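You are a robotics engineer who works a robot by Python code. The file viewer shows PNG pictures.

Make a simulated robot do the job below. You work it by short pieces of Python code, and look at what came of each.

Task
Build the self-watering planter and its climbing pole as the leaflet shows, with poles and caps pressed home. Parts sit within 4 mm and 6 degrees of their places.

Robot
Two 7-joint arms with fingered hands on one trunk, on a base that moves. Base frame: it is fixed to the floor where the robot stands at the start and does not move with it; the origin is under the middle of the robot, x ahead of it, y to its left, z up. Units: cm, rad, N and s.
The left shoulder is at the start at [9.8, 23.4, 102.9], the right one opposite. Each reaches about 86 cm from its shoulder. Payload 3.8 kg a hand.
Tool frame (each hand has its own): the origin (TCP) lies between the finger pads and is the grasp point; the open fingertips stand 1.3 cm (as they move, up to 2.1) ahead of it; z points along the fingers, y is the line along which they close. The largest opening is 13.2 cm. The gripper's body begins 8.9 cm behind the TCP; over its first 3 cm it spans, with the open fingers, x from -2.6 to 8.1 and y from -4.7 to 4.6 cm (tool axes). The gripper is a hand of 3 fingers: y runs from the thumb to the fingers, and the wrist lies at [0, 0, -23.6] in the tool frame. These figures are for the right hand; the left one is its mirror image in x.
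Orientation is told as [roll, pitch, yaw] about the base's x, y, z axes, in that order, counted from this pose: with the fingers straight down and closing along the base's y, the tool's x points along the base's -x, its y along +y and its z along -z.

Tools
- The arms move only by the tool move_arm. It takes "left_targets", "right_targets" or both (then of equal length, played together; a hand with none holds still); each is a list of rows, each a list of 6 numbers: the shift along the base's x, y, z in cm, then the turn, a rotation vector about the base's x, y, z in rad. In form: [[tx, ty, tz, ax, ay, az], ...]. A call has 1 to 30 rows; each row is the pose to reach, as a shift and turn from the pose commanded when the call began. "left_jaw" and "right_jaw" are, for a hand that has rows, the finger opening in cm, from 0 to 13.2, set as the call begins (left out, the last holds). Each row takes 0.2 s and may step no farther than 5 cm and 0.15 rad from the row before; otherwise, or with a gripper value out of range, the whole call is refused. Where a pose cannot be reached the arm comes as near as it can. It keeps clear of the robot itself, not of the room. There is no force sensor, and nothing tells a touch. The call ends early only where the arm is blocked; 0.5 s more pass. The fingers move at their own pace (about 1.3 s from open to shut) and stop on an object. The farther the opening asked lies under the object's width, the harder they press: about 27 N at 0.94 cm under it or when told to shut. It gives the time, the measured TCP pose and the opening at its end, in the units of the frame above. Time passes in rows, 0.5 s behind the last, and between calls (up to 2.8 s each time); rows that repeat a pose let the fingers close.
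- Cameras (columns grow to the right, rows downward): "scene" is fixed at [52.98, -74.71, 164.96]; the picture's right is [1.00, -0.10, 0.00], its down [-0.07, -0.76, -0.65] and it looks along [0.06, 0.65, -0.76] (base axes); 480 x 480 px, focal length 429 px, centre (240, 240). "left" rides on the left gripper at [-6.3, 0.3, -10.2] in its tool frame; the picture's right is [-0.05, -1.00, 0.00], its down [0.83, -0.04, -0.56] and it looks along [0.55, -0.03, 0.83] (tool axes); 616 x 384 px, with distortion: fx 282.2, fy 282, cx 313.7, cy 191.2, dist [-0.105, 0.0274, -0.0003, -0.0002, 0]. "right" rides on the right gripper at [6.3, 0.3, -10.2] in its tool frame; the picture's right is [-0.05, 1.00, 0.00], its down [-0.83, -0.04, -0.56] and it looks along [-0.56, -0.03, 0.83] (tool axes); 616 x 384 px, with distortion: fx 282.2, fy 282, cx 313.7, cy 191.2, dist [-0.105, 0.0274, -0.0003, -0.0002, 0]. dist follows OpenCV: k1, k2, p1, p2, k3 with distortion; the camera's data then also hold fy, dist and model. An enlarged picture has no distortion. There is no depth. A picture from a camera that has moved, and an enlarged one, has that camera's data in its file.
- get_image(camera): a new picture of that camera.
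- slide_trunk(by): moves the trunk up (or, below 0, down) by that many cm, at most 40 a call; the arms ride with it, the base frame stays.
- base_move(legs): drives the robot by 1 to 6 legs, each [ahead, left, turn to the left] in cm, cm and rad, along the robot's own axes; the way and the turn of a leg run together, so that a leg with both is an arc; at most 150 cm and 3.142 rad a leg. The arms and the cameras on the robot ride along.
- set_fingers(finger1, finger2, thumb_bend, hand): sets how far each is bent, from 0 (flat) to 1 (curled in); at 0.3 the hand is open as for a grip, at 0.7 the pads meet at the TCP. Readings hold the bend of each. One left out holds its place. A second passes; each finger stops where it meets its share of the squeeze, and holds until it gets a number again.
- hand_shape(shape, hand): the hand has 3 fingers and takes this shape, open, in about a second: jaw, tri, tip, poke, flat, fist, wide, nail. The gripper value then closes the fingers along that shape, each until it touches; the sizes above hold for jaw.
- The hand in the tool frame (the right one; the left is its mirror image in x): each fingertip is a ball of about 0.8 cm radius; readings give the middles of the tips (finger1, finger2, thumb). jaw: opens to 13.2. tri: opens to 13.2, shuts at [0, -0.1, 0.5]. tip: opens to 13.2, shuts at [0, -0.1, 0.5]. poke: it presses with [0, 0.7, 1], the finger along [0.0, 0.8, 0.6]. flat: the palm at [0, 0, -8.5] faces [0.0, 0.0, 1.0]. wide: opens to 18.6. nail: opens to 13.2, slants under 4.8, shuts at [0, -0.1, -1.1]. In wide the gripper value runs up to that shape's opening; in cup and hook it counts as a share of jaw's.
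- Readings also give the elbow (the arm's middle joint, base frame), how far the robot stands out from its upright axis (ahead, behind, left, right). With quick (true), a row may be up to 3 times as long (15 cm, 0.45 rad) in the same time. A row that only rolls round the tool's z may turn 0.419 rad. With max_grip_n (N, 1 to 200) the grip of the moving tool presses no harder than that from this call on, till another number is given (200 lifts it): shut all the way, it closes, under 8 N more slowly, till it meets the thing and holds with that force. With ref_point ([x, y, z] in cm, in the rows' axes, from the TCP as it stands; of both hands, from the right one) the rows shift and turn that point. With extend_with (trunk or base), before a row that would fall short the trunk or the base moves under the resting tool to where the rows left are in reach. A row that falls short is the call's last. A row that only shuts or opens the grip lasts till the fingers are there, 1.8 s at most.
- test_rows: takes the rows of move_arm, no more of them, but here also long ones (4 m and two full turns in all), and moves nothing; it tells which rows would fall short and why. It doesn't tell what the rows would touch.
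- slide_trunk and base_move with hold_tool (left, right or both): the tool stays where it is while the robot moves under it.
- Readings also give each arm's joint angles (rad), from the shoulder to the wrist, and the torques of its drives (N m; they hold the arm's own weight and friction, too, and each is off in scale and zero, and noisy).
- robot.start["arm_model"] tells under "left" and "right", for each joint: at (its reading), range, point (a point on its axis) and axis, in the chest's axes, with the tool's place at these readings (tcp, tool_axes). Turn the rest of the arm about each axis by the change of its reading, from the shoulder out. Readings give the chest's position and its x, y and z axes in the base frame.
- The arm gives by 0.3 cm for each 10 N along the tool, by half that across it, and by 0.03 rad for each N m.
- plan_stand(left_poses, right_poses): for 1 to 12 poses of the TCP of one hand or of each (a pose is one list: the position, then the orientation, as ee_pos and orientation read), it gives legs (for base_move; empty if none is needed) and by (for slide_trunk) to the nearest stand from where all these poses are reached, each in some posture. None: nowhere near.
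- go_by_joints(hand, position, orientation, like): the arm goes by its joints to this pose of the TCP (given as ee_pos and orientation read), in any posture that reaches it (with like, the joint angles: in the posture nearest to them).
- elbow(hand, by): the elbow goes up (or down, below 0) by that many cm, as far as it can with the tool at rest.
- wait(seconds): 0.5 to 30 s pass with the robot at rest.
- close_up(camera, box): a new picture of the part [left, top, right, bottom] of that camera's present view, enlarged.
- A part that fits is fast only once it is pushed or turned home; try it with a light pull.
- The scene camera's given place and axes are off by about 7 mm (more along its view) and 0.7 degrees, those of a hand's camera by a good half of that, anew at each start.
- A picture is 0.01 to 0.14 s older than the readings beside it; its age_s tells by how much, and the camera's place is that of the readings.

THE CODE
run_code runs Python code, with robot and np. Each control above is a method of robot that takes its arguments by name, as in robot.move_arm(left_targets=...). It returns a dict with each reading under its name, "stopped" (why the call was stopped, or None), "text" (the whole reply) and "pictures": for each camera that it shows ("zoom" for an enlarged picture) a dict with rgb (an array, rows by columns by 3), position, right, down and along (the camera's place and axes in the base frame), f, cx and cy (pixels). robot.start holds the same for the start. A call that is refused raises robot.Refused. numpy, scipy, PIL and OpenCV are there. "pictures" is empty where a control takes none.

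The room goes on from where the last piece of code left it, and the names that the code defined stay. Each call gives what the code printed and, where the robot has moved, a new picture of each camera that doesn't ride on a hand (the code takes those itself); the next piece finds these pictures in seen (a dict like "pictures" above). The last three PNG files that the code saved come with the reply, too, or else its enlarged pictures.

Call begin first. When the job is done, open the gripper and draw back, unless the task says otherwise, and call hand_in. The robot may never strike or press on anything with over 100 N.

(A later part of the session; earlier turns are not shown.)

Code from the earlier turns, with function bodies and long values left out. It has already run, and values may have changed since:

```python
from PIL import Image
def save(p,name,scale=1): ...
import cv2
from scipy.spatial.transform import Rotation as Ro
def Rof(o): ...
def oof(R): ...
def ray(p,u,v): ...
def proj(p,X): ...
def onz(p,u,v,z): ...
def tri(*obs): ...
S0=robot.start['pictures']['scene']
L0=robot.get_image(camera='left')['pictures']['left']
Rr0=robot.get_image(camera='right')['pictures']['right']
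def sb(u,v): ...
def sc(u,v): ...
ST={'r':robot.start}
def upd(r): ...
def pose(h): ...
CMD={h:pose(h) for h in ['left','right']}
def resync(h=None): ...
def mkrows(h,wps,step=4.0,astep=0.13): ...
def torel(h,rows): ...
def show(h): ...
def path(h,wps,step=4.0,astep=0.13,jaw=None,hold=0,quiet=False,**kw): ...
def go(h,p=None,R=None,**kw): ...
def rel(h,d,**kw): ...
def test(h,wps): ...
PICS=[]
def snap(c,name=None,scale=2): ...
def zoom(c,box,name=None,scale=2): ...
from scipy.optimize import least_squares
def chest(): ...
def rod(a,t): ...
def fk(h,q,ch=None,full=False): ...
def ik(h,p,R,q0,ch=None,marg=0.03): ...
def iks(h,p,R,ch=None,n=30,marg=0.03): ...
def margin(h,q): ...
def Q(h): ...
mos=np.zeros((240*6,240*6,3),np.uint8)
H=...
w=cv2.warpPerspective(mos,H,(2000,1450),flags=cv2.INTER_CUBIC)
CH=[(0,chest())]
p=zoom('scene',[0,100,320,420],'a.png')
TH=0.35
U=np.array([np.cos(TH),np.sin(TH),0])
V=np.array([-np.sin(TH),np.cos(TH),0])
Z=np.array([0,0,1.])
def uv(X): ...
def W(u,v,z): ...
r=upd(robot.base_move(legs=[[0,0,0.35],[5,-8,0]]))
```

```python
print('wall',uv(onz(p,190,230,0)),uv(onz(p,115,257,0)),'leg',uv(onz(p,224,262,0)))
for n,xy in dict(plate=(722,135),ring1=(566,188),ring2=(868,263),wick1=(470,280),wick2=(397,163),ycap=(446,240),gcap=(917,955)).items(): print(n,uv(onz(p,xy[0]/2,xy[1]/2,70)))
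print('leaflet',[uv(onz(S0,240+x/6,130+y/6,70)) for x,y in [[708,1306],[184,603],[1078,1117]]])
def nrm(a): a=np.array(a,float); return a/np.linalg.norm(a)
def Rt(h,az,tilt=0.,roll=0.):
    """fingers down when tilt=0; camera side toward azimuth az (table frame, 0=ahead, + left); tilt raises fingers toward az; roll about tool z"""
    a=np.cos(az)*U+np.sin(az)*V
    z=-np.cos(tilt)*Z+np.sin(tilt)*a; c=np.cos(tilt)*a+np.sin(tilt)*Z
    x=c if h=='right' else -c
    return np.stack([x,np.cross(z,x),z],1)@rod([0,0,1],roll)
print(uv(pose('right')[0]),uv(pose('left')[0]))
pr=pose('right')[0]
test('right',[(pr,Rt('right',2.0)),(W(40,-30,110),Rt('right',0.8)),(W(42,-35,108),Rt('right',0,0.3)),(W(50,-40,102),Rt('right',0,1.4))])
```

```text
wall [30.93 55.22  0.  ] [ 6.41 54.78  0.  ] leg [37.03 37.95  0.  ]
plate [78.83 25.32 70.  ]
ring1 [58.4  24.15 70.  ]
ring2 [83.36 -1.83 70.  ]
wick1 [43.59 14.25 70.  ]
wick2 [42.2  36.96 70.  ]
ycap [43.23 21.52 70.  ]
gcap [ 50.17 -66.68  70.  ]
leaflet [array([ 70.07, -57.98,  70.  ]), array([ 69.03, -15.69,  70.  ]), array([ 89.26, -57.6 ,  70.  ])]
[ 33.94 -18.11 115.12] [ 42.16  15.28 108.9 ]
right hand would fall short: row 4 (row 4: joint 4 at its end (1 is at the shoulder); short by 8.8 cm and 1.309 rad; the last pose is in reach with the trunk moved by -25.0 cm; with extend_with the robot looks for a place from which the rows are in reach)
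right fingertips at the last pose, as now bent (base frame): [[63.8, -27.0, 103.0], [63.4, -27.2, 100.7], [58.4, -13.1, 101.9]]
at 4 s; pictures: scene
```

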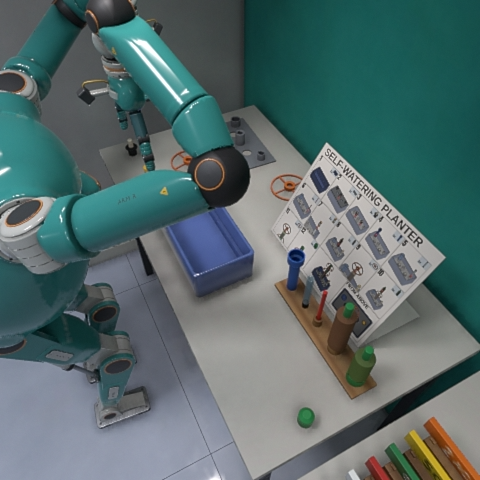

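```python
wp=[(pr,Rt('right',2.0)),(W(40,-30,112),Rt('right',0.8)),(W(45,-35,110),Rt('right',0,0.3)),(W(62,-36,108),Rt('right',0,1.1))]
r=test('right',wp)
if 'short' not in r['text']:
    path('right',wp); p=snap('right','a.png')
    z=zoom('right',[200,80,430,280],'b.png'); print({k:(v if k!='rgb' else v.shape) for k,v in z.items()})
```

```text
every row is in reach
right fingertips at the last pose, as now bent (base frame): [[74.0, -19.0, 108.8], [73.0, -19.4, 106.6], [68.3, -5.3, 107.7]]
right pos [ 70.61 -12.61 107.96] ori [-0.004, 1.095, -2.795] err [ 0.02 -0.05 -0.04] [0.0, 0.005, 0.0] gap 13.17 q [ 2.08  1.72 -1.49  2.35 -2.37  1.07 -0.14] t 12.0
{'position': array([ 64.78, -15.18, 118.29]), 'right': array([ 0.32, -0.95, -0.05]), 'down': array([-0.84, -0.26, -0.49]), 'along': array([ 0.45,  0.2 , -0.87]), 'f': 526.1, 'cx': 305.3, 'cy': 214.5, 'age_s': 0.016, 'rgb': (385, 616, 3), 'cam': 'right', 'zoom': True, 'pose': (array([ 70.61, -12.61, 107.96]), array([[ 0.43,  0.34,  0.83],
       [ 0.16, -0.94,  0.31],
       [ 0.89, -0.  , -0.46]])), 'id': 11}
at 12 s; pictures: scene, a.png, b.png
```

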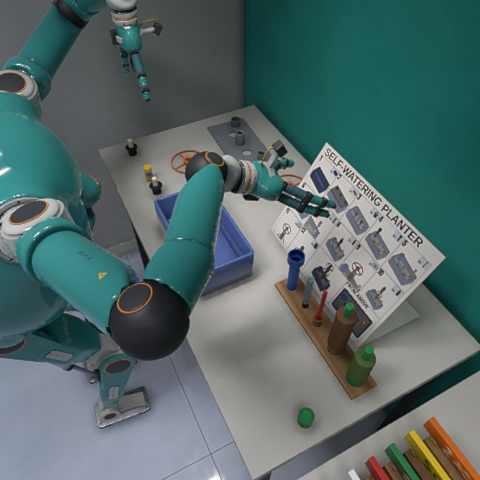

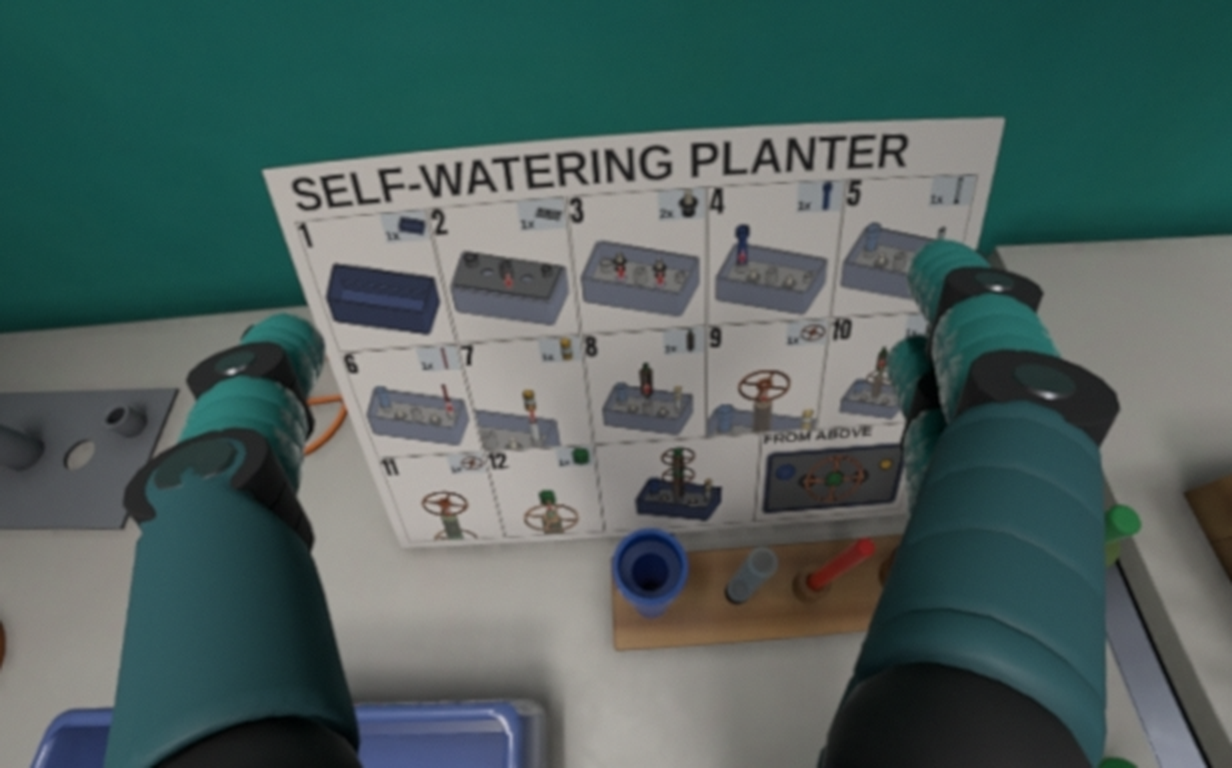

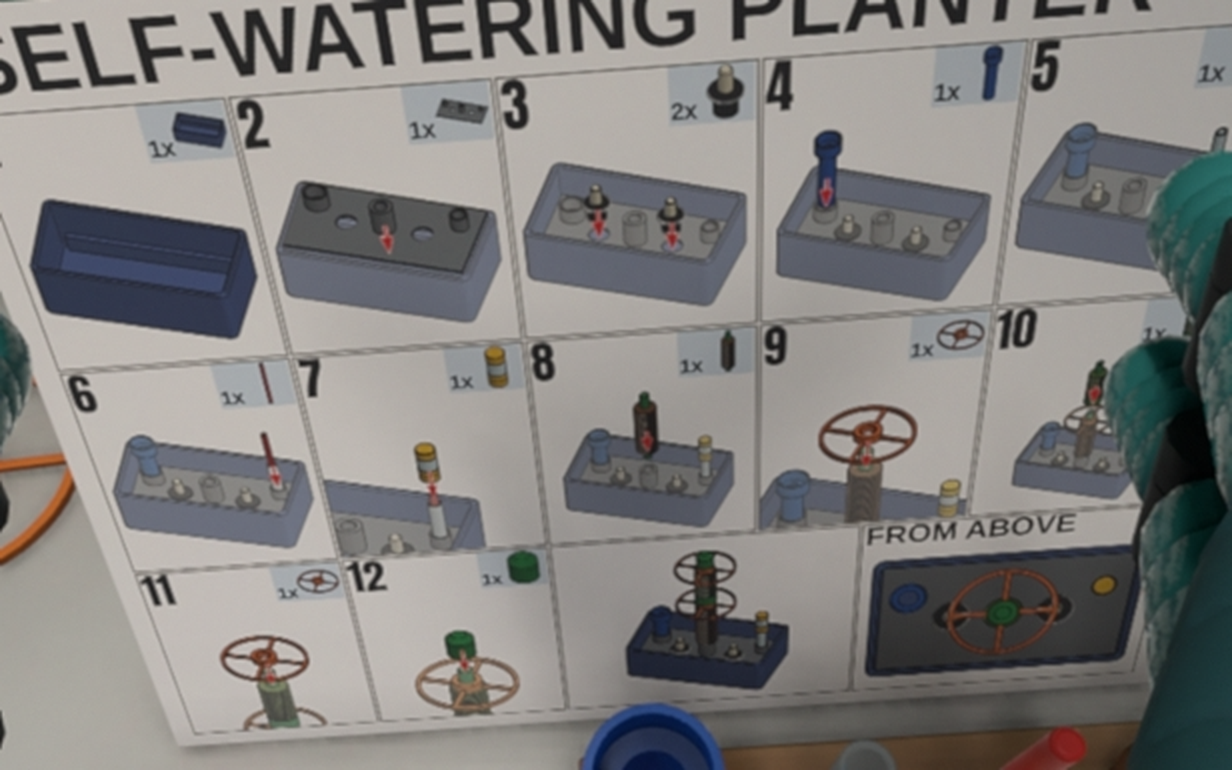

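```python
CAMT={}
for h,p_ in (('left',L0),('right',Rr0)):
    tp=np.array(robot.start[h+'_ee_pos']);tR=Rof(robot.start[h+'_orientation'])
    CAMT[h]=(tR.T@(p_['position']-tp),tR.T@np.stack([p_['right'],p_['down'],p_['along']],1)); print(h,CAMT[h])
def lookpose(h,R,target,dist):
    t,Rc=CAMT[h]; return np.array(target)-dist*(R@Rc[:,2])-R@t
SM=dict(S0); SM.update(rgb=mos,f=2573.1,cx=0.,cy=660.,cam='scene')
pp=PICS[10]
LC=[tri((SM,519,77),(pp,132,85.5)),tri((SM,1233,768),(pp,502,59)),tri((SM,184,603),(pp,201,273.5))]
print([(uv(a),b) for a,b in LC])
LCEN=(LC[1][0]+LC[2][0])/2; print(uv(LCEN))
def corners(): a,b,c=[x[0] for x in LC]; return np.array([a,b,b+c-a,c])
def leafzoom(h):
    p0=snap(h); c=proj(p0,LCEN)[0]; d=np.linalg.norm(LCEN-p0['position']); s=282*16/d
    z=zoom(h,[max(0,c[0]-s),max(0,c[1]-s*.62),min(616,c[0]+s),min(384,c[1]+s*.62)]); return z
CAL=[PICS[11]]
cands=[Rt('right',0,1.1,0.8),Rt('right',0,1.1,-0.8),Rt('right',0.4,1.3,0),Rt('right',1.0,0.4,0),Rt('right',1.6,0,0),Rt('right',2.3,0,0),Rt('right',-1.0,0.4,0),Rt('right',-1.7,0,0),Rt('right',-2.5,0,0)]
for R in cands:
    P=lookpose('right',R,LCEN,42); q,e=ik('right',P,R,Q('right')); print(uv(P),q,round(e,2))
```

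```text
left (array([ -6.27,   0.42, -10.14]), array([[-0.05,  0.83,  0.55],
       [-1.  , -0.04, -0.03],
       [-0.  , -0.55,  0.83]]))
right (array([  6.3 ,   0.21, -10.24]), array([[-0.05, -0.83, -0.56],
       [ 1.  , -0.04, -0.03],
       [ 0.  , -0.56,  0.83]]))
[(array([ 86.91, -11.35,  93.86]), array([0.72, 0.72])), (array([ 83.97, -58.35,  97.57]), array([0.01, 0.01])), (array([ 67.55, -15.88,  71.28]), array([1.16, 1.16]))]
[ 75.76 -37.12  84.43]
[ 58.84 -50.06 105.52] [ 2.07  2.13 -1.69  2.28 -2.3   0.62  0.34] 0.0
[ 59.52 -25.62 106.85] [ 2.25  1.38 -1.61  2.44 -2.42  1.38 -0.63] 0.0
[ 58.49 -45.55 107.44] [ 1.78  2.17 -1.56  2.2  -2.59 -0.01 -0.34] 0.0
[ 79.93 -32.55 113.77] [ 2.29  0.72 -1.68  0.19 -0.91  1.6  -2.53] 3.75
[ 76.31 -20.06 109.08] [ 2.32  0.42 -1.65  0.19 -1.19  1.76 -2.89] 4.44
[ 65.19 -23.72 109.08] [ 2.07  0.85 -0.99  1.2  -1.53  1.98 -2.97] 2.76
[ 78.18 -42.8  113.77] [ 2.31  0.65 -1.61  0.19 -1.65  1.65 -0.61] 2.09
[ 72.53 -53.88 109.08] [ 2.21  0.92 -1.59  0.19 -1.39  1.8  -0.12] 3.77
[ 61.49 -46.48 109.08] [ 2.22  1.33 -1.46  1.17 -1.3   1.85  1.27] 0.0
at 12 s; pictures: none, as the robot has not moved
```

```python
def ok(h,wps):
    p0,Rc=CMD[h]; rows=[];Rp=Rc
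    for p,R in wps:
        Rp=Rp if R is None else R; rows.append((np.array(p,float),Rp))
    r=robot.test_rows(**{h+'_targets':torel(h,rows)})
    g='every row is in reach' in r['text']
    if not g: print(r['text'].split('\n')[0])
    return g
def sgo(h,wps,**kw):
    if ok(h,wps): path(h,wps,**kw); return True
    return False
ims=[]
for R,d in [(Rt('right',0,1.1,0.7),42),(Rt('right',0.4,1.3,0),42),(Rt('right',0,1.1,-0.8),42),(Rt('right',-0.3,1.0,-0.1),36),(Rt('right',0,0.9,0.2),44)]:
    P=lookpose('right',R,LCEN,d); print(uv(P))
    if sgo('right',[(P,R)]):
        z=leafzoom('right'); CAL.append(z); ims.append(cv2.resize(z['rgb'],(616,384)))
Image.fromarray(np.vstack(ims)).save('a.png')
```

```text
[ 59.4  -48.89 106.62]
right pos [ 72.7  -25.25 106.35] ori [-0.901, 0.748, 2.42] err [ 0.14  0.31 -0.27] [0.001, 0.002, 0.004] gap 13.17 q [ 1.93  2.09 -1.51  2.29 -2.29  0.65  0.28] t 13.7
[ 58.49 -45.55 107.44]
right pos [ 70.58 -22.47 107.34] ori [-0.005, 1.301, -2.393] err [ 0.02  0.26 -0.1 ] [0.002, 0.0, 0.003] gap 13.17 q [ 1.79  2.17 -1.57  2.2  -2.63 -0.01 -0.3 ] t 15.6
[ 59.52 -25.62 106.85]
right pos [ 64.56  -3.35 106.67] ori [0.954, 0.669, -1.636] err [-0.13  0.31 -0.18] [-0.001, -0.0, -0.0] gap 13.18 q [ 1.93  1.34 -1.21  2.44 -2.42  1.52 -0.77] t 17.3
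[ 67.18 -33.93 106.6 ]
right pos [ 74.85  -8.76 106.4 ] ori [0.146, 0.986, -2.917] err [ 0.1   0.07 -0.2 ] [0.003, 0.007, -0.002] gap 13.18 q [ 1.81  1.3  -1.08  2.08 -2.36  1.58 -0.21] t 19.1
[ 66.07 -41.8  114.54]
right pos [ 76.69 -16.3  114.6 ] ori [-0.241, 0.873, -3.105] err [0.29 0.31 0.06] [-0.003, 0.002, -0.001] gap 13.18 q [ 1.84  1.63 -0.93  1.91 -1.84  1.24 -0.55] t 20.2
at 20 s; pictures: scene, a.png
```

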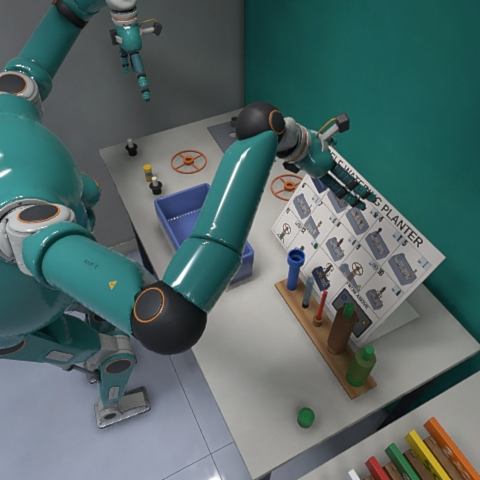

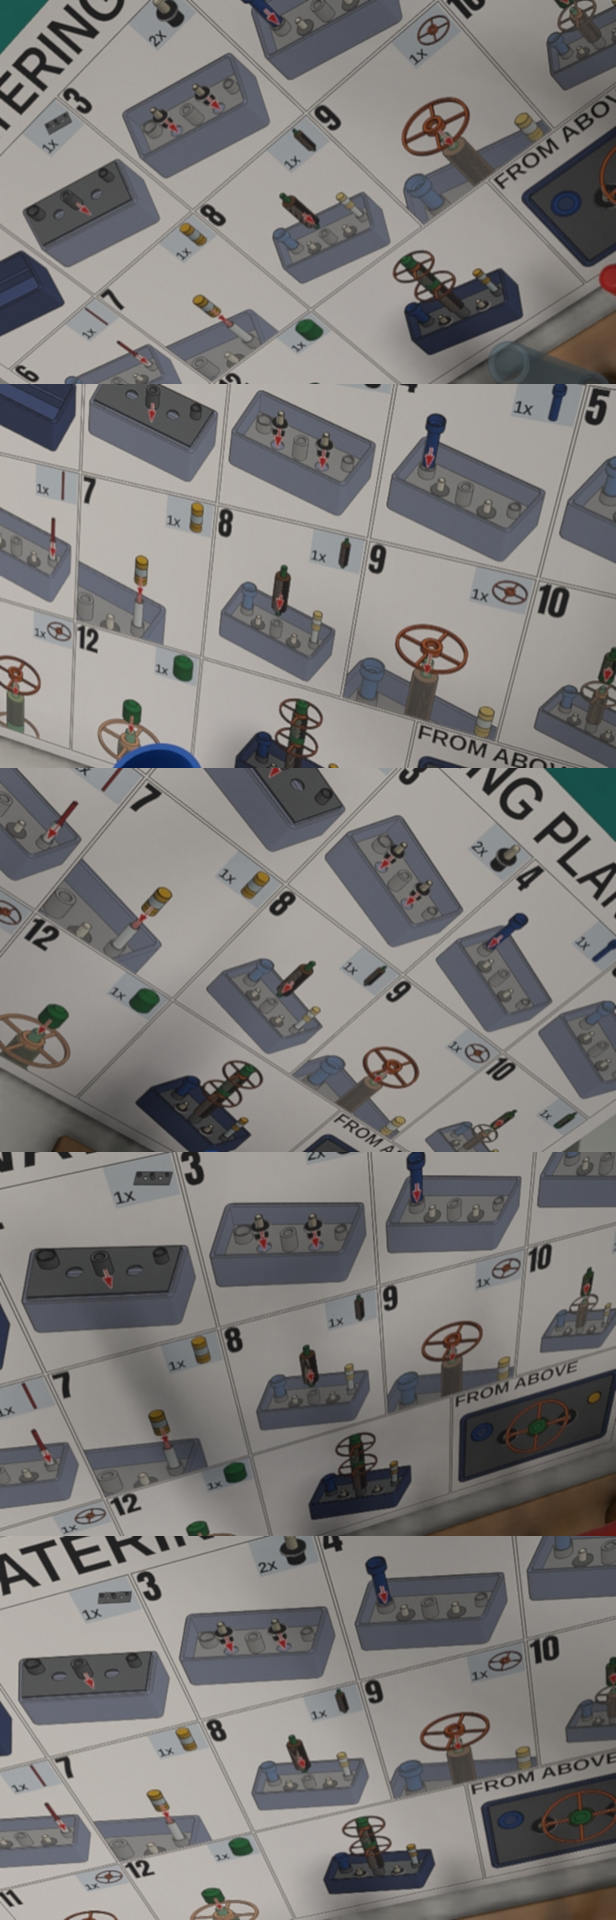

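```python
def rd():
    return upd(robot.wait(seconds=0.5))
rd(); show('right')
ims=[]
for wps in [[(W(58,-38,110),Rt('right',-0.8,0.3)),(W(56,-42,107),Rt('right',-2.0,0)),(W(58,-46,106),Rt('right',-2.5,0))],
            [(W(56,-36,104),Rt('right',-3.1,0))],
            [(W(55,-36,106),Rt('right',-1.6,0)),(W(55,-30,106),Rt('right',0,0)),(W(55,-25,106),Rt('right',1.4,0)),(W(58,-22,104),Rt('right',2.2,0))]]:
    if sgo('right',wps):
        rd(); z=leafzoom('right'); CAL.append(z); ims.append(cv2.resize(z['rgb'],(616,384)))
Image.fromarray(np.vstack(ims)).save('a.png')
```

```text
right pos [ 76.67 -16.34 114.62] ori [-0.241, 0.873, -3.105] err [0.27 0.27 0.08] [-0.003, 0.002, -0.001] gap 13.18 q [ 1.84  1.63 -0.93  1.91 -1.84  1.24 -0.55] t 20.7
right pos [ 70.25 -23.27 105.88] ori [-0.001, -0.002, 0.99] err [-0.01  0.05 -0.12] [0.001, -0.002, -0.002] gap 13.18 q [ 2.12  1.46 -1.38  1.44 -1.29  1.79  1.4 ] t 25.5
right pos [ 64.84 -14.66 103.91] ori [-0.004, -0.003, 0.393] err [-0.11 -0.04 -0.09] [-0.003, -0.004, 0.001] gap 13.18 q [ 2.13  1.38 -1.39  1.67 -1.25  1.7   2.31] t 27.4
right hand would fall short: row 3, 4 (row 3: joint 1, 3, 7 at its end (1 is at the shoulder); short by 0.9 cm and 0.89 rad; another posture of the arm reaches the last pose; with extend_with the robot looks for a place from which the rows are in reach)
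at 28 s; pictures: scene, a.png
```

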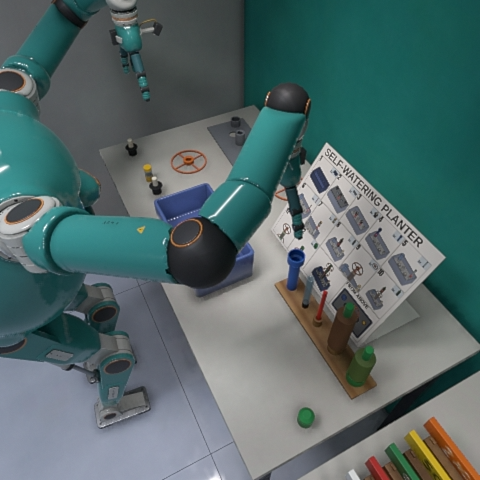

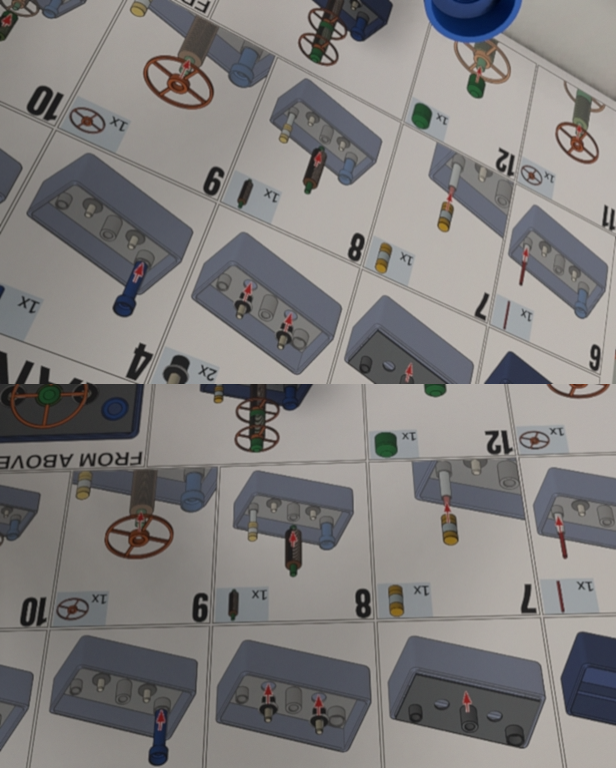

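```python
sgo('right',[(W(48,-42,108),Rt('right',-1.7,0)),(W(36,-55,104),Rt('right',-0.8,0))])
print(uv(pose('left')[0]))
for R,d in [(Rt('left',-0.6,1.1,0),42),(Rt('left',-0.6,1.1,0.7),42),(Rt('left',-0.6,1.1,-0.7),42),(Rt('left',-0.8,0.9,0),44),(Rt('left',2.2,0,0),42),(Rt('left',2.6,0,0),42),(Rt('left',1.7,0,0),42)]:
    P=lookpose('left',R,LCEN+8*V,d); q,e=ik('left',P,R,Q('left')); print(uv(P),q,round(e,2))
```

```text
right pos [ 52.63 -39.42 103.86] ori [-0.007, -0.001, 2.697] err [-0.05 -0.1  -0.14] [0.007, -0.002, 0.005] gap 13.18 q [ 2.03  2.23 -1.32  2.09 -1.16  1.76 -0.42] t 31.9
[ 42.13  15.31 108.91]
[ 64.39 -20.25 110.82] [ 1.94  0.68 -1.03  1.83 -2.38  1.2  -0.51] 0.0
[ 56.81 -28.58 107.78] [ 2.13  0.48 -1.26  1.86 -2.46  1.28 -0.86] 0.0
[ 68.74 -10.21 106.75] [ 1.68  0.87 -0.88  1.88 -2.35  1.07 -0.03] 0.0
[ 69.85 -21.65 115.06] [ 2.01  0.51 -0.8   1.29 -1.98  1.24 -1.19] 0.0
[ 65.03 -15.9  109.23] [ 2.44  0.11 -1.59  0.19 -1.12  1.83  1.26] 1.48
[ 60.73 -21.12 109.23] [ 2.49  0.02 -1.61  0.19 -1.05  1.83  1.76] 0.97
[ 72.68 -12.38 109.23] [ 2.4   0.2  -1.75  0.19 -1.01  1.72  0.64] 5.37
at 32 s; pictures: scene
```

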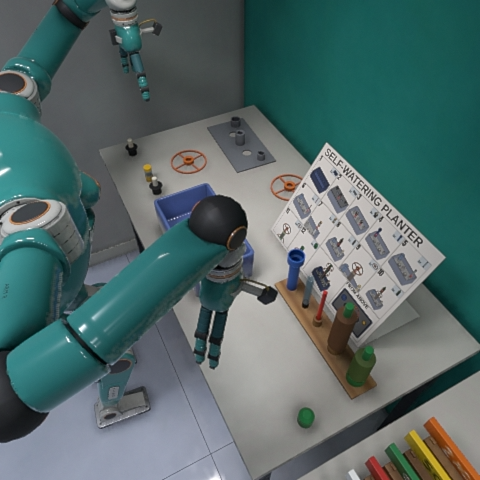

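```python
ims=[]
seq=[]
for R,d in [(Rt('left',-0.6,1.1,0),42),(Rt('left',-0.6,1.1,0.7),42),(Rt('left',-0.6,1.1,-0.7),42),(Rt('left',-0.8,0.9,0),44),(Rt('left',-0.3,1.2,0),38)]:
    seq.append([(lookpose('left',R,LCEN+6*V,d),R)])
seq[0]=[(W(52,0,111),Rt('left',-0.3,0.4))]+seq[0]
seq.append([(W(58,-8,110),Rt('left',0.3,0.3)),(W(58,-8,106),Rt('left',1.5,0)),(W(60,-10,104),Rt('left',2.2,0))])
seq.append([(W(54,-20,103),Rt('left',2.7,0))])
for wps in seq:
    print(uv(wps[-1][0]))
    if sgo('left',wps):
        rd(); z=leafzoom('left'); CAL.append(z); ims.append(cv2.resize(z['rgb'],(462,288)))
Image.fromarray(np.vstack(ims)).save('a.png')
```

```text
[ 64.39 -22.25 110.82]
left pos [ 67.93   1.15 110.9 ] ori [-0.007, -1.097, -0.246] err [-0.18 -0.03  0.08] [-0.002, 0.004, -0.002] gap 13.18 q [ 2.04  0.67 -1.15  1.78 -2.35  1.14 -0.42] t 34.9
[ 56.81 -30.58 107.78]
left pos [ 63.67  -9.08 107.74] ori [0.902, -0.749, -1.329] err [-0.18  0.17 -0.04] [0.001, 0.0, -0.002] gap 13.18 q [ 2.23  0.46 -1.37  1.81 -2.42  1.21 -0.77] t 37.1
[ 68.74 -12.21 106.75]
left pos [ 68.89  12.24 106.81] ori [-0.91, -0.747, 0.827] err [0.13 0.14 0.06] [-0.006, -0.002, -0.005] gap 13.18 q [ 1.72  0.84 -0.94  1.85 -2.37  1.04  0.02] t 40.2
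[ 69.85 -23.65 115.06]
left pos [ 73.72   1.68 115.09] ori [-0.002, -0.895, -0.447] err [-0.   -0.06  0.03] [0.001, 0.005, 0.001] gap 13.18 q [ 2.16  0.56 -1.08  1.24 -1.79  1.07 -1.12] t 42.6
[ 61.99 -26.05 105.98]
left pos [ 67.27  -3.09 105.74] ori [-0.012, -1.198, 0.061] err [ 0.11  0.12 -0.24] [-0.004, 0.002, -0.0] gap 13.18 q [ 2.08  0.39 -1.33  1.74 -2.67  1.48  0.01] t 44.6
[ 60. -10. 104.]
left pos [ 59.75  11.11 104.01] ori [0.003, -0.001, 2.551] err [-0.04 -0.07  0.01] [-0.002, 0.003, 0.001] gap 13.18 q [ 2.29  0.58 -1.43  1.13 -1.22  1.67  1.69] t 50.5
[ 54. -20. 103.]
left pos [ 57.39   0.08 102.61] ori [-0.005, -0.001, 3.05] err [-0.19  0.35 -0.39] [0.005, 0.001, -0.0] gap 13.18 q [ 2.36  0.38 -1.46  1.12 -1.16  1.61  2.38] t 52.2
at 53 s; pictures: scene
```

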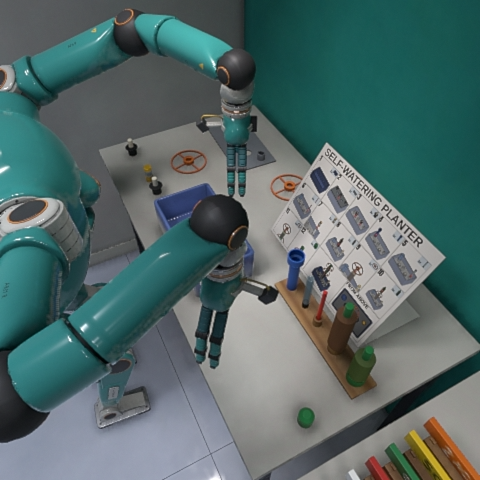

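```python
Tg=cv2.cvtColor(cv2.resize(w,(1000,725),interpolation=cv2.INTER_AREA),cv2.COLOR_RGB2GRAY)
Tg=cv2.GaussianBlur(Tg,(0,0),0.8)
sift=cv2.SIFT_create(4000); kT,dT=sift.detectAndCompute(Tg,None)
mask=np.zeros_like(Tg); mask[25:560,25:975]=255
FP=cv2.goodFeaturesToTrack(Tg,160,0.03,28,mask=mask,blockSize=9)[:,0].astype(int)
def leafmatch(p):
    g=cv2.cvtColor(p['rgb'],cv2.COLOR_RGB2GRAY)
    k,d=sift.detectAndCompute(cv2.resize(g,None,fx=1.5,fy=1.5),None)
    m=[a for a,b in cv2.BFMatcher().knnMatch(dT,d,k=2) if a.distance<0.8*b.distance]
    Hh,inl=cv2.findHomography(np.float32([kT[a.queryIdx].pt for a in m]),np.float32([k[a.trainIdx].pt for a in m])/1.5,cv2.RANSAC,2.0)
    for it in range(2):
        wg=cv2.warpPerspective(g,Hh,(1000,725),flags=cv2.INTER_CUBIC|cv2.WARP_INVERSE_MAP)
        val=cv2.warpPerspective(np.full_like(g,255),Hh,(1000,725),flags=cv2.INTER_NEAREST|cv2.WARP_INVERSE_MAP)
        ids=[];pts=[]
        for i,(x,y) in enumerate(FP):
            a=16;s=5
            if val[y-a-s:y+a+s+1,x-a-s:x+a+s+1].min()==0: continue
            c=cv2.matchTemplate(wg[y-a-s:y+a+s+1,x-a-s:x+a+s+1],Tg[y-a:y+a+1,x-a:x+a+1],cv2.TM_CCOEFF_NORMED)
            j,l=np.unravel_index(c.argmax(),c.shape)
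            if c.max()<0.8 or min(j,l)==0 or max(j,l)==2*s: continue
            dx=0.5*(c[j,l-1]-c[j,l+1])/(c[j,l-1]-2*c[j,l]+c[j,l+1]); dy=0.5*(c[j-1,l]-c[j+1,l])/(c[j-1,l]-2*c[j,l]+c[j+1,l])
            ids.append(i); pts.append(cv2.perspectiveTransform(np.float32([[[x+l-s+dx,y+j-s+dy]]]),Hh)[0,0])
        ids=np.array(ids);pts=np.array(pts)
        Hh,inl=cv2.findHomography(FP[ids].astype(np.float32),pts,cv2.RANSAC,1.0); inl=inl[:,0]>0
    res=cv2.perspectiveTransform(FP[ids][None].astype(np.float32),Hh)[0]-pts
    return ids[inl],pts[inl]+0.5,np.sqrt((res[inl]**2).mean())
OBS=[]
for p_ in CAL:
    try:
        ids,pts,e=leafmatch(p_); print(p_['cam'],len(ids),round(e,3),p_['f']); OBS.append((p_,ids,pts))
    except Exception as ex: print('fail',ex)
sp=cv2.perspectiveTransform((FP[None]*2+0.5).astype(np.float32),np.linalg.inv(H))[0]+0.5
OBS.append((SM,np.arange(len(FP)),sp))
```

```text
right 125 0.059 526.1
right 79 0.04 788.0
right 82 0.034 790.7
right 87 0.045 794.3
right 85 0.047 669.8
right 91 0.042 830.0
right 70 0.035 768.3
right 83 0.039 738.8
left 90 0.046 831.8
left 64 0.038 798.0
left 117 0.052 869.1
left 87 0.042 858.9
left 84 0.047 734.8
left 74 0.049 874.5
left 79 0.052 807.9
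at 53 s; pictures: none, as the robot has not moved
```

```python
COR={c:np.zeros(7) for c in ['left','right','scene']}
def cor(p,d=None,e=None):
    d=COR[p['cam']] if d is None else d
    Rc=Ro.from_matrix(np.stack([p['right'],p['down'],p['along']],1)).as_matrix()
    pos=np.array(p['position'])+Rc@d[:3]; Rn=Rc@Ro.from_rotvec(d[3:6]).as_matrix()
    if e is not None: pos=pos+e[:3]; Rn=Ro.from_rotvec(e[3:]).as_matrix()@Rn
    q=dict(p); q.update(position=pos,right=Rn[:,0],down=Rn[:,1],along=Rn[:,2],f=p['f']*(1+d[6]))
    if 'fy' in p: q['fy']=p['fy']*(1+d[6])
    return q
cs=corners()
def lpts(x):
    o,a,b,k=x[:3],x[3:6],x[6:9],x[9:11]
    s=FP/np.array([1000.,725]); den=1+s@k
    return o+(s[:,:1]*a+s[:,1:]*b)/den[:,None]
names=['left','right','scene']
def resid(x,perview,verbose=False):
    X=lpts(x); out=[]
    D={c:x[11+7*i:18+7*i] for i,c in enumerate(names)}
    for j,(p_,ids,pts) in enumerate(OBS):
        e=x[32+6*j:38+6*j] if (perview and p_['cam']!='scene') else None
        r_=proj(cor(p_,D[p_['cam']],e),X[ids])-pts; out.append(r_.ravel()/0.3/2)
        if e is not None: out.append(e/np.array([.04]*3+[.0015]*3))
        if verbose: print(p_['cam'],np.sqrt((r_**2).mean()).round(2),r_.mean(0),'' if e is None else (e[:3],np.round(e[3:]*1000,1)))
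    for c in names: out.append(D[c]/np.array(([.5]*3+[.01]*3+[.005]) if c!='scene' else ([1.]*3+[.015]*3+[.005])))
    return np.concatenate(out)
x0=np.r_[cs[0],cs[1]-cs[0],cs[3]-cs[0],0,0,np.zeros(21)]
s=least_squares(resid,x0,args=(False,),x_scale='jac'); resid(s.x,False,True)
for i,c in enumerate(names): print(c,s.x[11+7*i:14+7*i],np.round(s.x[14+7*i:18+7*i]*1000,1))
s2=least_squares(resid,np.r_[s.x,np.zeros(6*(len(OBS)-1))],args=(True,),x_scale='jac'); resid(s2.x,True,True)
sd=np.sqrt(np.diag(np.linalg.inv(s2.jac.T@s2.jac)))
for i,c in enumerate(names): print(c,s2.x[11+7*i:14+7*i],np.round(s2.x[14+7*i:18+7*i]*1000,1),'sd',sd[11+7*i:14+7*i],np.round(sd[14+7*i:18+7*i]*1000,1))
print(s2.x[:11],np.linalg.norm(s2.x[3:6]),np.linalg.norm(s2.x[6:9]),s2.x[3:6]@s2.x[6:9])
```

```text
right 0.36 [0.17 0.25] 
right 0.36 [-0.32 -0.06] 
right 1.41 [ 1.82 -0.77] 
right 2.11 [-2.67  1.18] 
right 1.28 [-1.6  -0.58] 
right 1.26 [ 1.  -1.3] 
right 0.94 [0.22 1.14] 
right 1.01 [1.28 0.37] 
left 2.25 [-0.73  3.06] 
left 3.36 [-4.29 -1.87] 
left 1.32 [0.66 1.6 ] 
left 2.18 [ 2.3  -2.01] 
left 0.67 [ 0.64 -0.2 ] 
left 1.51 [ 1.38 -1.39] 
left 1.15 [-1.39 -0.49] 
scene 0.2 [-0.  0.] 
left [-0.12 -0.15  0.57] [  9.3   6.6   8.9 -10.9]
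right [ 0.38  0.18 -0.81] [ 0.9  6.   3.  16.3]
scene [-1.24 -1.   -1.65] [-7.9 -7.7  1.4 -5.2]
right 0.06 [-0. -0.] (array([ 0.01,  0.02, -0.04]), array([ 0.1, -0. , -0.5]))
right 0.06 [ 0. -0.] (array([-0.02, -0.02,  0.  ]), array([-0.3, -0.5,  0.3]))
right 0.04 [ 0. -0.] (array([ 0.03, -0.03,  0.01]), array([-0.3, -1.4, -1.5]))
right 0.09 [-0.01 -0.  ] (array([-0.03,  0.06, -0.06]), array([ 1.3,  1.9, -0. ]))
right 0.06 [-0.01 -0.  ] (array([ 0.03,  0.07, -0.02]), array([ 1.7, -0.6,  1.7]))
right 0.06 [ 0. -0.] (array([ 0.04, -0.04,  0.05]), array([-0.1, -0.9,  0.1]))
right 0.06 [0. 0.] (array([0.01, 0.05, 0.02]), array([ 1.2, -0.6,  0.1]))
right 0.06 [0.01 0.  ] (array([-0.01,  0.05,  0.03]), array([ 2.1, -0.1,  0.9]))
left 0.06 [-0.  0.] (array([-0.04,  0.02, -0.06]), array([ 0.7,  2.3, -0.5]))
left 0.08 [-0.01 -0.  ] (array([-0.02,  0.02,  0.12]), array([ 0.7, -2.2, -0.2]))
left 0.06 [0. 0.] (array([-0.  , -0.08, -0.04]), array([-0.4,  0.8, -0.2]))
left 0.07 [ 0.01 -0.  ] (array([ 0.02, -0.08,  0.04]), array([-2. ,  0.2, -0.1]))
left 0.05 [0. 0.] (array([-0.01, -0.01, -0.01]), array([-1.1,  0.1,  0.2]))
left 0.05 [ 0. -0.] (array([-0.02,  0.04,  0.  ]), array([ 0.9,  0.6, -0.1]))
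left 0.07 [-0. -0.] (array([ 0.  , -0.06, -0.05]), array([-0.5,  0.7, -1.2]))
scene 0.02 [-0.  0.] 
left [-0.07 -0.07  0.48] [10.5  4.2 -0.2  0.4] sd [0.02 0.03 0.14] [0.7 0.7 1.3 1.6]
right [0.46 0.27 0.14] [ 3.5  3.1 -3.7 -1.9] sd [0.03 0.03 0.14] [0.8 0.7 1.3 1.7]
scene [-0.73 -0.41 -1.39] [ -4.4 -11.1  -7.4  -3.2] sd [0.14 0.09 0.38] [0.9 1.1 1.1 2.6]
[ 81.7   12.83  98.4   15.86 -39.32  -0.03 -13.98  -5.86 -26.29   0.01   0.01] 42.40434080753161 30.34412447921601 9.492408586491747
at 53 s; pictures: none, as the robot has not moved
```

```python
def resid2(x):
    return np.r_[resid(x,True),x[[17,24,31]]/1e-4]
s3=least_squares(resid2,s2.x,x_scale='jac'); sd=np.sqrt(np.diag(np.linalg.inv(s3.jac.T@s3.jac)))
for i,c in enumerate(names):
    COR[c]=s3.x[11+7*i:18+7*i].copy(); COR[c][6]=0; print(c,COR[c][:3],np.round(COR[c][3:6]*1000,1),'sd',sd[11+7*i:14+7*i],np.round(sd[14+7*i:17+7*i]*1000,1))
SC=cor(dict(S0,cam='scene'))
def onv(p,u_,v_,vv):
    o,d=ray(p,u_,v_); return uv(o+d*(vv-o@V)/(d@V))
print(uv(SC['position']))
for n,xy,vv in [('chest',(78,175),-12),('belly',(100,192),-8.5),('kneeR',(135,365),-20),('kneeL',(118,300),3)]: print(n,onv(SC,*xy,vv))
z=zoom('scene',[0,80,320,400],'a.png',2)
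print(ST['r']['robot x, y, heading'])
```

```text
left [-0.07 -0.06  0.51] [10.5  4.2 -0.5] sd [0.02 0.03 0.14] [0.7 0.7 1.3]
right [0.46 0.26 0.08] [ 3.3  3.1 -3.9] sd [0.03 0.03 0.13] [0.8 0.7 1.3]
scene [-0.79 -0.4  -1.65] [ -4.3 -10.5  -7.7] sd [0.13 0.09 0.3 ] [0.8 1.  1.1]
[ 23.11 -88.7  166.47]
chest [ 20.93 -12.   106.68]
belly [24.07 -8.5  97.56]
kneeR [ 16.59 -20.    32.96]
kneeL [18.08  3.   38.45]
[7.31, -6.43, 0.35]
at 53 s; pictures: a.png
```

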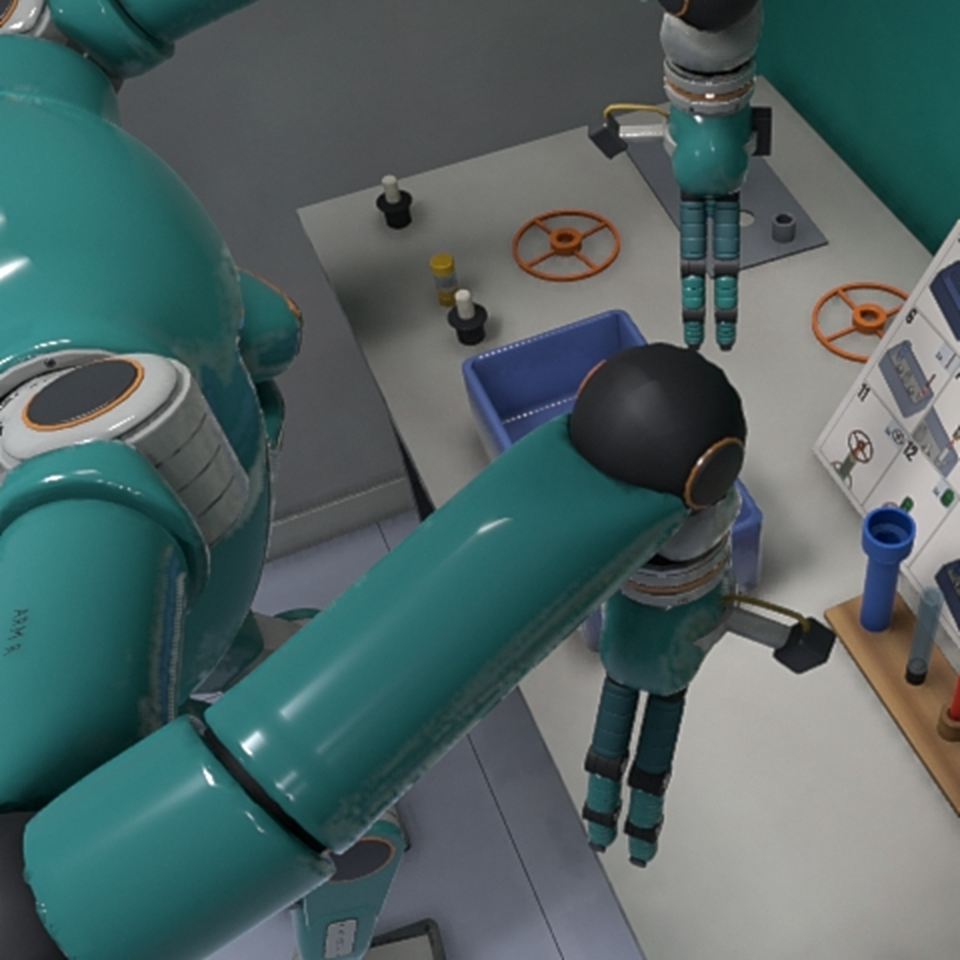

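```python
def mv(h,wps,**kw):
    resync(h); return sgo(h,wps,**kw)
mv('left',[(W(50,-5,104),Rt('left',1.5)),(W(50,10,102),Rt('left',0.3))])
r=upd(robot.base_move(legs=[[9,0,0]])); resync(); print(r['stopped'],r['robot x, y, heading'],uv(r['left_elbow']))
mv('left',[(W(70,12,100),Rt('left',0))]); rd()
p=snap('left','a.png'); print(uv(ST['r']['left_elbow']))
```

```text
left pos [ 43.53  26.24 102.46] ori [0.0, 0.0, 0.653] err [-0.01 -0.3   0.46] [0.0, 0.0, 0.003] gap 13.18 q [ 1.98  1.25 -1.11  1.94 -1.25  1.76 -0.07] t 57.1
None [16.01, -2.84, 0.348] [ 45.7   35.73 119.88]
left pos [ 61.64  35.22 100.03] ori [0.0, 0.003, 0.347] err [-0.   -0.06  0.03] [-0.001, 0.003, -0.003] gap 13.18 q [ 1.93  1.08 -1.14  1.48 -1.43  1.78 -0.71] t 59.6
[ 48.83  32.03 117.62]
at 60 s; pictures: scene, a.png
```

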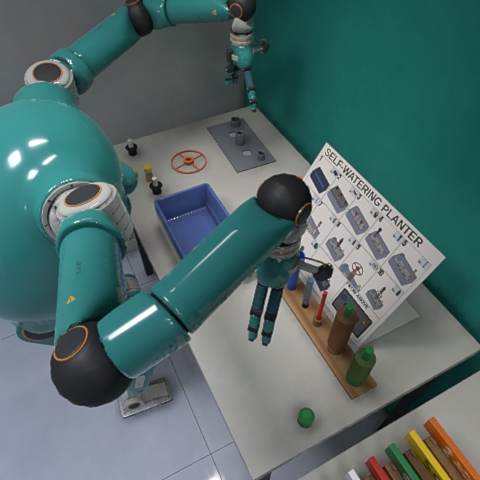

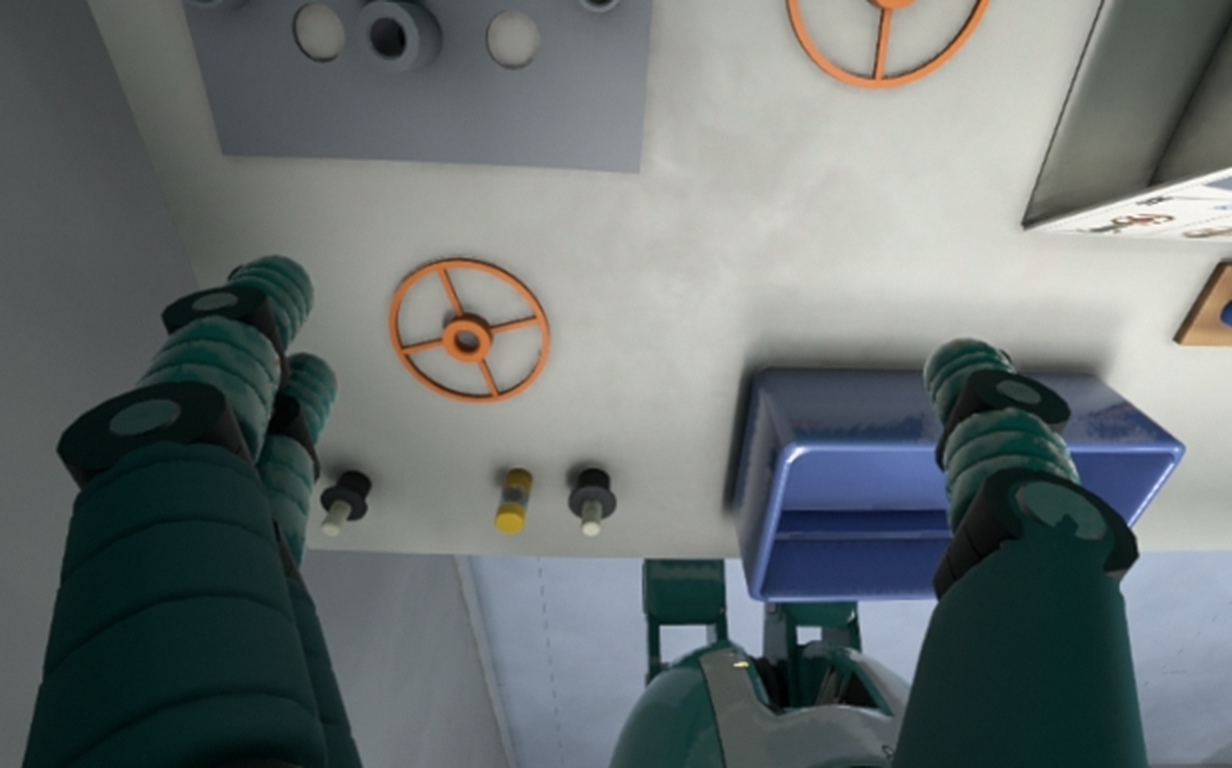

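```python
BASEV={}
def cam(c):
    p=snap(c); q=cor(p); q['raw']=p; return q
def zat(c,X,rad,name=None,base=None,scale=2):
    """enlarged view around table-frame point X with half-height rad cm"""
    b=cam(c) if base is None else base
    Xw=W(*X); m=proj(b,Xw)[0]; d=(Xw-b['position'])@b['along']; s=b['f']*rad/d
    Hh,Ww=b['rgb'].shape[:2]; s=max(s,Hh/12); a=s*Ww/Hh
    s=min(s,Hh/2);a=min(a,Ww/2)
    x=np.clip(m[0],a,Ww-a); y=np.clip(m[1],s,Hh-s)
    z=zoom(c,[x-a,y-s,x+a,y+s]); q=cor(z); q['raw']=z
    if name: save(q,name,scale)
    return q
def WW(P): P=np.atleast_2d(P); return P[:,:1]*U+P[:,1:2]*V+P[:,2:]*Z
def pj(p,P): return proj(p,WW(P))
def T3(*o): a,b=tri(*o); return uv(a),b
def oz(p,x,y,z): return uv(onz(p,x,y,z))
Lp=cor(p)
Sb=dict(SC); Sb.update(f=SC['f']*960/210,cx=(240-110)*960/210,cy=(240-90)*960/210)   # first enlarged picture b.png
for n,a,b in [('plate NL',(445,171),(223,154)),('plate NR',(582,374),(639,172)),('socket',(595,195),(386,36)),('hole R',(626,286),(513,39)),('ring1',(359,317),(465,340)),('ycap',(171,352),(509,519)),('wick1',(204,403),(590,528)),('wick2',(91,228),(329,528)),('tr FL',(443,430),(789,447)),('tr FR',(655,740),(1183,447)),('tr NL',(206,510),(752,599))]:
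    print(n,*T3((Sb,*a),(Lp,b[0]/2,b[1]/2)))
```

```text
plate NL [68.27 38.35 72.59] [0.11 0.11]
plate NR [67.92 11.06 72.53] [0.11 0.11]
socket [75.31 24.7  76.95] [0.1 0.1]
hole R [75.22 18.89 72.47] [0.08 0.08]
ring1 [55.32 23.25 73.19] [0.09 0.09]
ycap [40.73 20.27 77.23] [0. 0.]
wick1 [41.01 13.45 77.98] [0.11 0.11]
wick2 [39.34 35.52 77.98] [0.06 0.06]
tr FL [53.25  0.43 81.56] [0.21 0.21]
tr FR [ 54.33 -28.37  81.77] [0.14 0.14]
tr NL [37.31 -0.06 81.61] [0.27 0.27]
at 60 s; pictures: none, as the robot has not moved
```

```python
from scipy.ndimage import map_coordinates, gaussian_filter
def axv(a,b): return nrm([a,b,1.])
def curvepts(p,cv):
    C=uv(p['position']); t=cv[0]
    if t=='l':
        s=np.linspace(0.04,0.96,cv[3] if len(cv)>3 else 30)[:,None]; a,b=np.array(cv[1],float),np.array(cv[2],float)
        return a+(b-a)*s, np.tile(nrm(b-a),(len(s),1))
    if t=='c':
        c,ax,r,mode=np.array(cv[1],float),np.array(cv[2],float),cv[3],cv[4]
        d=C-c; d=d-ax*(d@ax); L=np.linalg.norm(d); e1=d/L; e2=np.cross(ax,e1)
        if mode=='full': th=np.linspace(0,2*np.pi,48,endpoint=False)
        elif mode=='front': th=np.linspace(-1,1,24)*0.92*np.arccos(min(0.95,r/L))
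        elif mode=='back': th=np.pi+np.linspace(-1.4,1.4,24)
        else: th=np.linspace(mode[0],mode[1],24)
        cs_,sn=np.cos(th)[:,None],np.sin(th)[:,None]
        return c+r*(cs_*e1+sn*e2), -sn*e1+cs_*e2
    if t=='s':
        a,b,r=np.array(cv[1],float),np.array(cv[2],float),cv[3]; ax=nrm(b-a)
        d=C-a; d=d-ax*(d@ax); L=np.linalg.norm(d); e1=d/L; e2=np.cross(ax,e1); k=min(0.999,r/L)
        s=np.linspace(0.05,0.95,16)[:,None]
        P=np.vstack([a+(b-a)*s+r*(k*e1+sg*np.sqrt(1-k*k)*e2) for sg in (1,-1)])
        return P,np.tile(ax,(len(P),1))
def allpts(p,cvs):
    o=[curvepts(p,c) for c in cvs]; return np.vstack([a for a,b in o]),np.vstack([b for a,b in o])
def search(p,P,Tn,rngcm,thr=2.0):
    if 'sm' not in p: p['sm']=gaussian_filter(p['rgb'].astype(np.float32),(0.8,0.8,0))
    im=p['sm']; x=pj(p,P); t=pj(p,P+0.01*Tn)-x; t/=np.linalg.norm(t,axis=1)[:,None]+1e-12; n=np.stack([-t[:,1],t[:,0]],1)
    sc=p['f']/np.median((WW(P)-p['position'])@p['along']); s=max(2.0,rngcm*sc)
    ds=np.arange(-s-1,s+1.01,0.5); prof=0
    for k in (-2,-1,0,1,2):
        g=x[:,None,:]+ds[None,:,None]*n[:,None,:]+k*t[:,None,:]-0.5
        prof=prof+np.stack([map_coordinates(im[...,c],[g[...,1],g[...,0]],order=1,mode='nearest') for c in range(3)],-1)/5
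    G=np.linalg.norm(prof[:,2:]-prof[:,:-2],axis=2); dd=ds[1:-1]
    pk=(G[:,1:-1]>=G[:,2:])&(G[:,1:-1]>=G[:,:-2]); sco=np.where(pk,np.sqrt(G[:,1:-1])*np.exp(-0.5*(dd[1:-1]/s)**2),0)
    j=sco.argmax(1)+1; i=np.arange(len(j)); a,b,c=G[i,j-1],G[i,j],G[i,j+1]
    off=dd[j]+0.5*0.5*(a-c)/np.minimum(a-2*b+c,-1e-6)
    Hh,Ww=im.shape[:2]; good=(sco.max(1)>0)&(b>thr)&(x[:,0]>3)&(x[:,0]<Ww-3)&(x[:,1]>3)&(x[:,1]<Hh-3)
    if 'mask' in p: good&=p['mask'][np.clip(x[:,1].astype(int),0,Hh-1),np.clip(x[:,0].astype(int),0,Ww-1)]
    return x+off[:,None]*n,n,good,sc
def fit(model,par,views,free,rngs=(0.4,0.25,0.15,0.08,0.06),prior=None,shift=0.03,name='fit.png',verbose=True,thr=2.0):
    par=dict(par); p0=dict(par); nf=len(free); x=np.r_[[par[k] for k in free],np.zeros(2*len(views))]
    def P_(x): d=dict(par); d.update(zip(free,x[:nf])); return d
    for rg in rngs:
        E=[]
        for j,p in enumerate(views):
            cvs=model(P_(x),p); P,Tn=allpts(p,cvs)
            sc=p['f']/np.median((WW(P)-p['position'])@p['along'])
            q=dict(p); q['cx']=p['cx']+x[nf+2*j]*sc; q['cy']=p['cy']+x[nf+2*j+1]*sc
            E.append(search(q,P,Tn,rg,thr)); p['sm']=q['sm']
        def f(x):
            d=P_(x); o=[]
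            for j,(p,(e,n,g,sc)) in enumerate(zip(views,E)):
                P,_=allpts(p,model(d,p)); r=(((pj(p,P)-e)/sc+x[nf+2*j:nf+2*j+2])*n).sum(1)[g]
                k=max(rg/5,0.012); o.append(np.sign(r)*np.sqrt(np.log1p((r/k)**2))*k/0.03)
            o.append(x[nf:]/max(shift,1e-5))
            if prior: o.append(np.array([(d[k]-p0[k])/s for k,s in prior.items()]))
            return np.concatenate(o)
        s=least_squares(f,x,x_scale='jac',max_nfev=25); x=s.x
    d=P_(x); ims=[]; st=[]
    for j,(p,(e,n,g,sc)) in enumerate(zip(views,E)):
        P,_=allpts(p,model(d,p)); xx=pj(p,P)+x[nf+2*j:nf+2*j+2]*sc; r=((xx-e)*n).sum(1)/sc; inl=g&(abs(r)<0.03)
        st.append('%s %d/%d %s'%(p['cam'],inl.sum(),len(g),np.round(x[nf+2*j:nf+2*j+2],2)))
        im=cv2.resize(p['rgb'],None,fx=1.5,fy=1.5,interpolation=cv2.INTER_CUBIC)
        for a,k in zip(xx,inl):
            if np.all(abs(a)<5000): cv2.circle(im,(int(a[0]*1.5*8-4),int(a[1]*1.5*8-4)),12,(0,255,0) if k else (255,0,0),-1,cv2.LINE_AA,3)
        ims.append(im)
    if name: sheet(ims,name)
    if verbose: print({k:round(float(d[k]),3) for k in free}); print('  ',st)
    return d
def sheet(ims,name,cols=2):
    ims=[i['rgb'] if isinstance(i,dict) else i for i in ims]
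    h=max(i.shape[0] for i in ims); w_=max(i.shape[1] for i in ims); cols=min(cols,len(ims)); rows=-(-len(ims)//cols)
    o=np.zeros((rows*h,cols*w_,3),np.uint8)
    for k,i in enumerate(ims): o[k//cols*h:k//cols*h+i.shape[0],k%cols*w_:k%cols*w_+i.shape[1]]=i
    k=min(1,1900/max(o.shape[:2]))
    if k<1: o=cv2.resize(o,None,fx=k,fy=k,interpolation=cv2.INTER_AREA)
    Image.fromarray(o).save(name)
mv('left',[(W(74,20,92),Rt('left',0,0.3))]); rd()
pa=zat('left',[75.3,24.7,73],11,'a.png'); ps=zat('scene',[75.3,24.7,73],13,'b.png'); print(uv(ST['r']['left_elbow']))
```

```text
left pos [62.46 44.28 92.15] ori [-0.005, -0.298, 0.35] err [-0.2   0.12  0.15] [-0.005, 0.0, -0.001] gap 13.18 q [ 1.68  1.31 -1.16  1.68 -1.7   1.36 -0.78] t 61.3
[ 43.59  38.76 114.16]
at 62 s; pictures: scene, a.png, b.png
```

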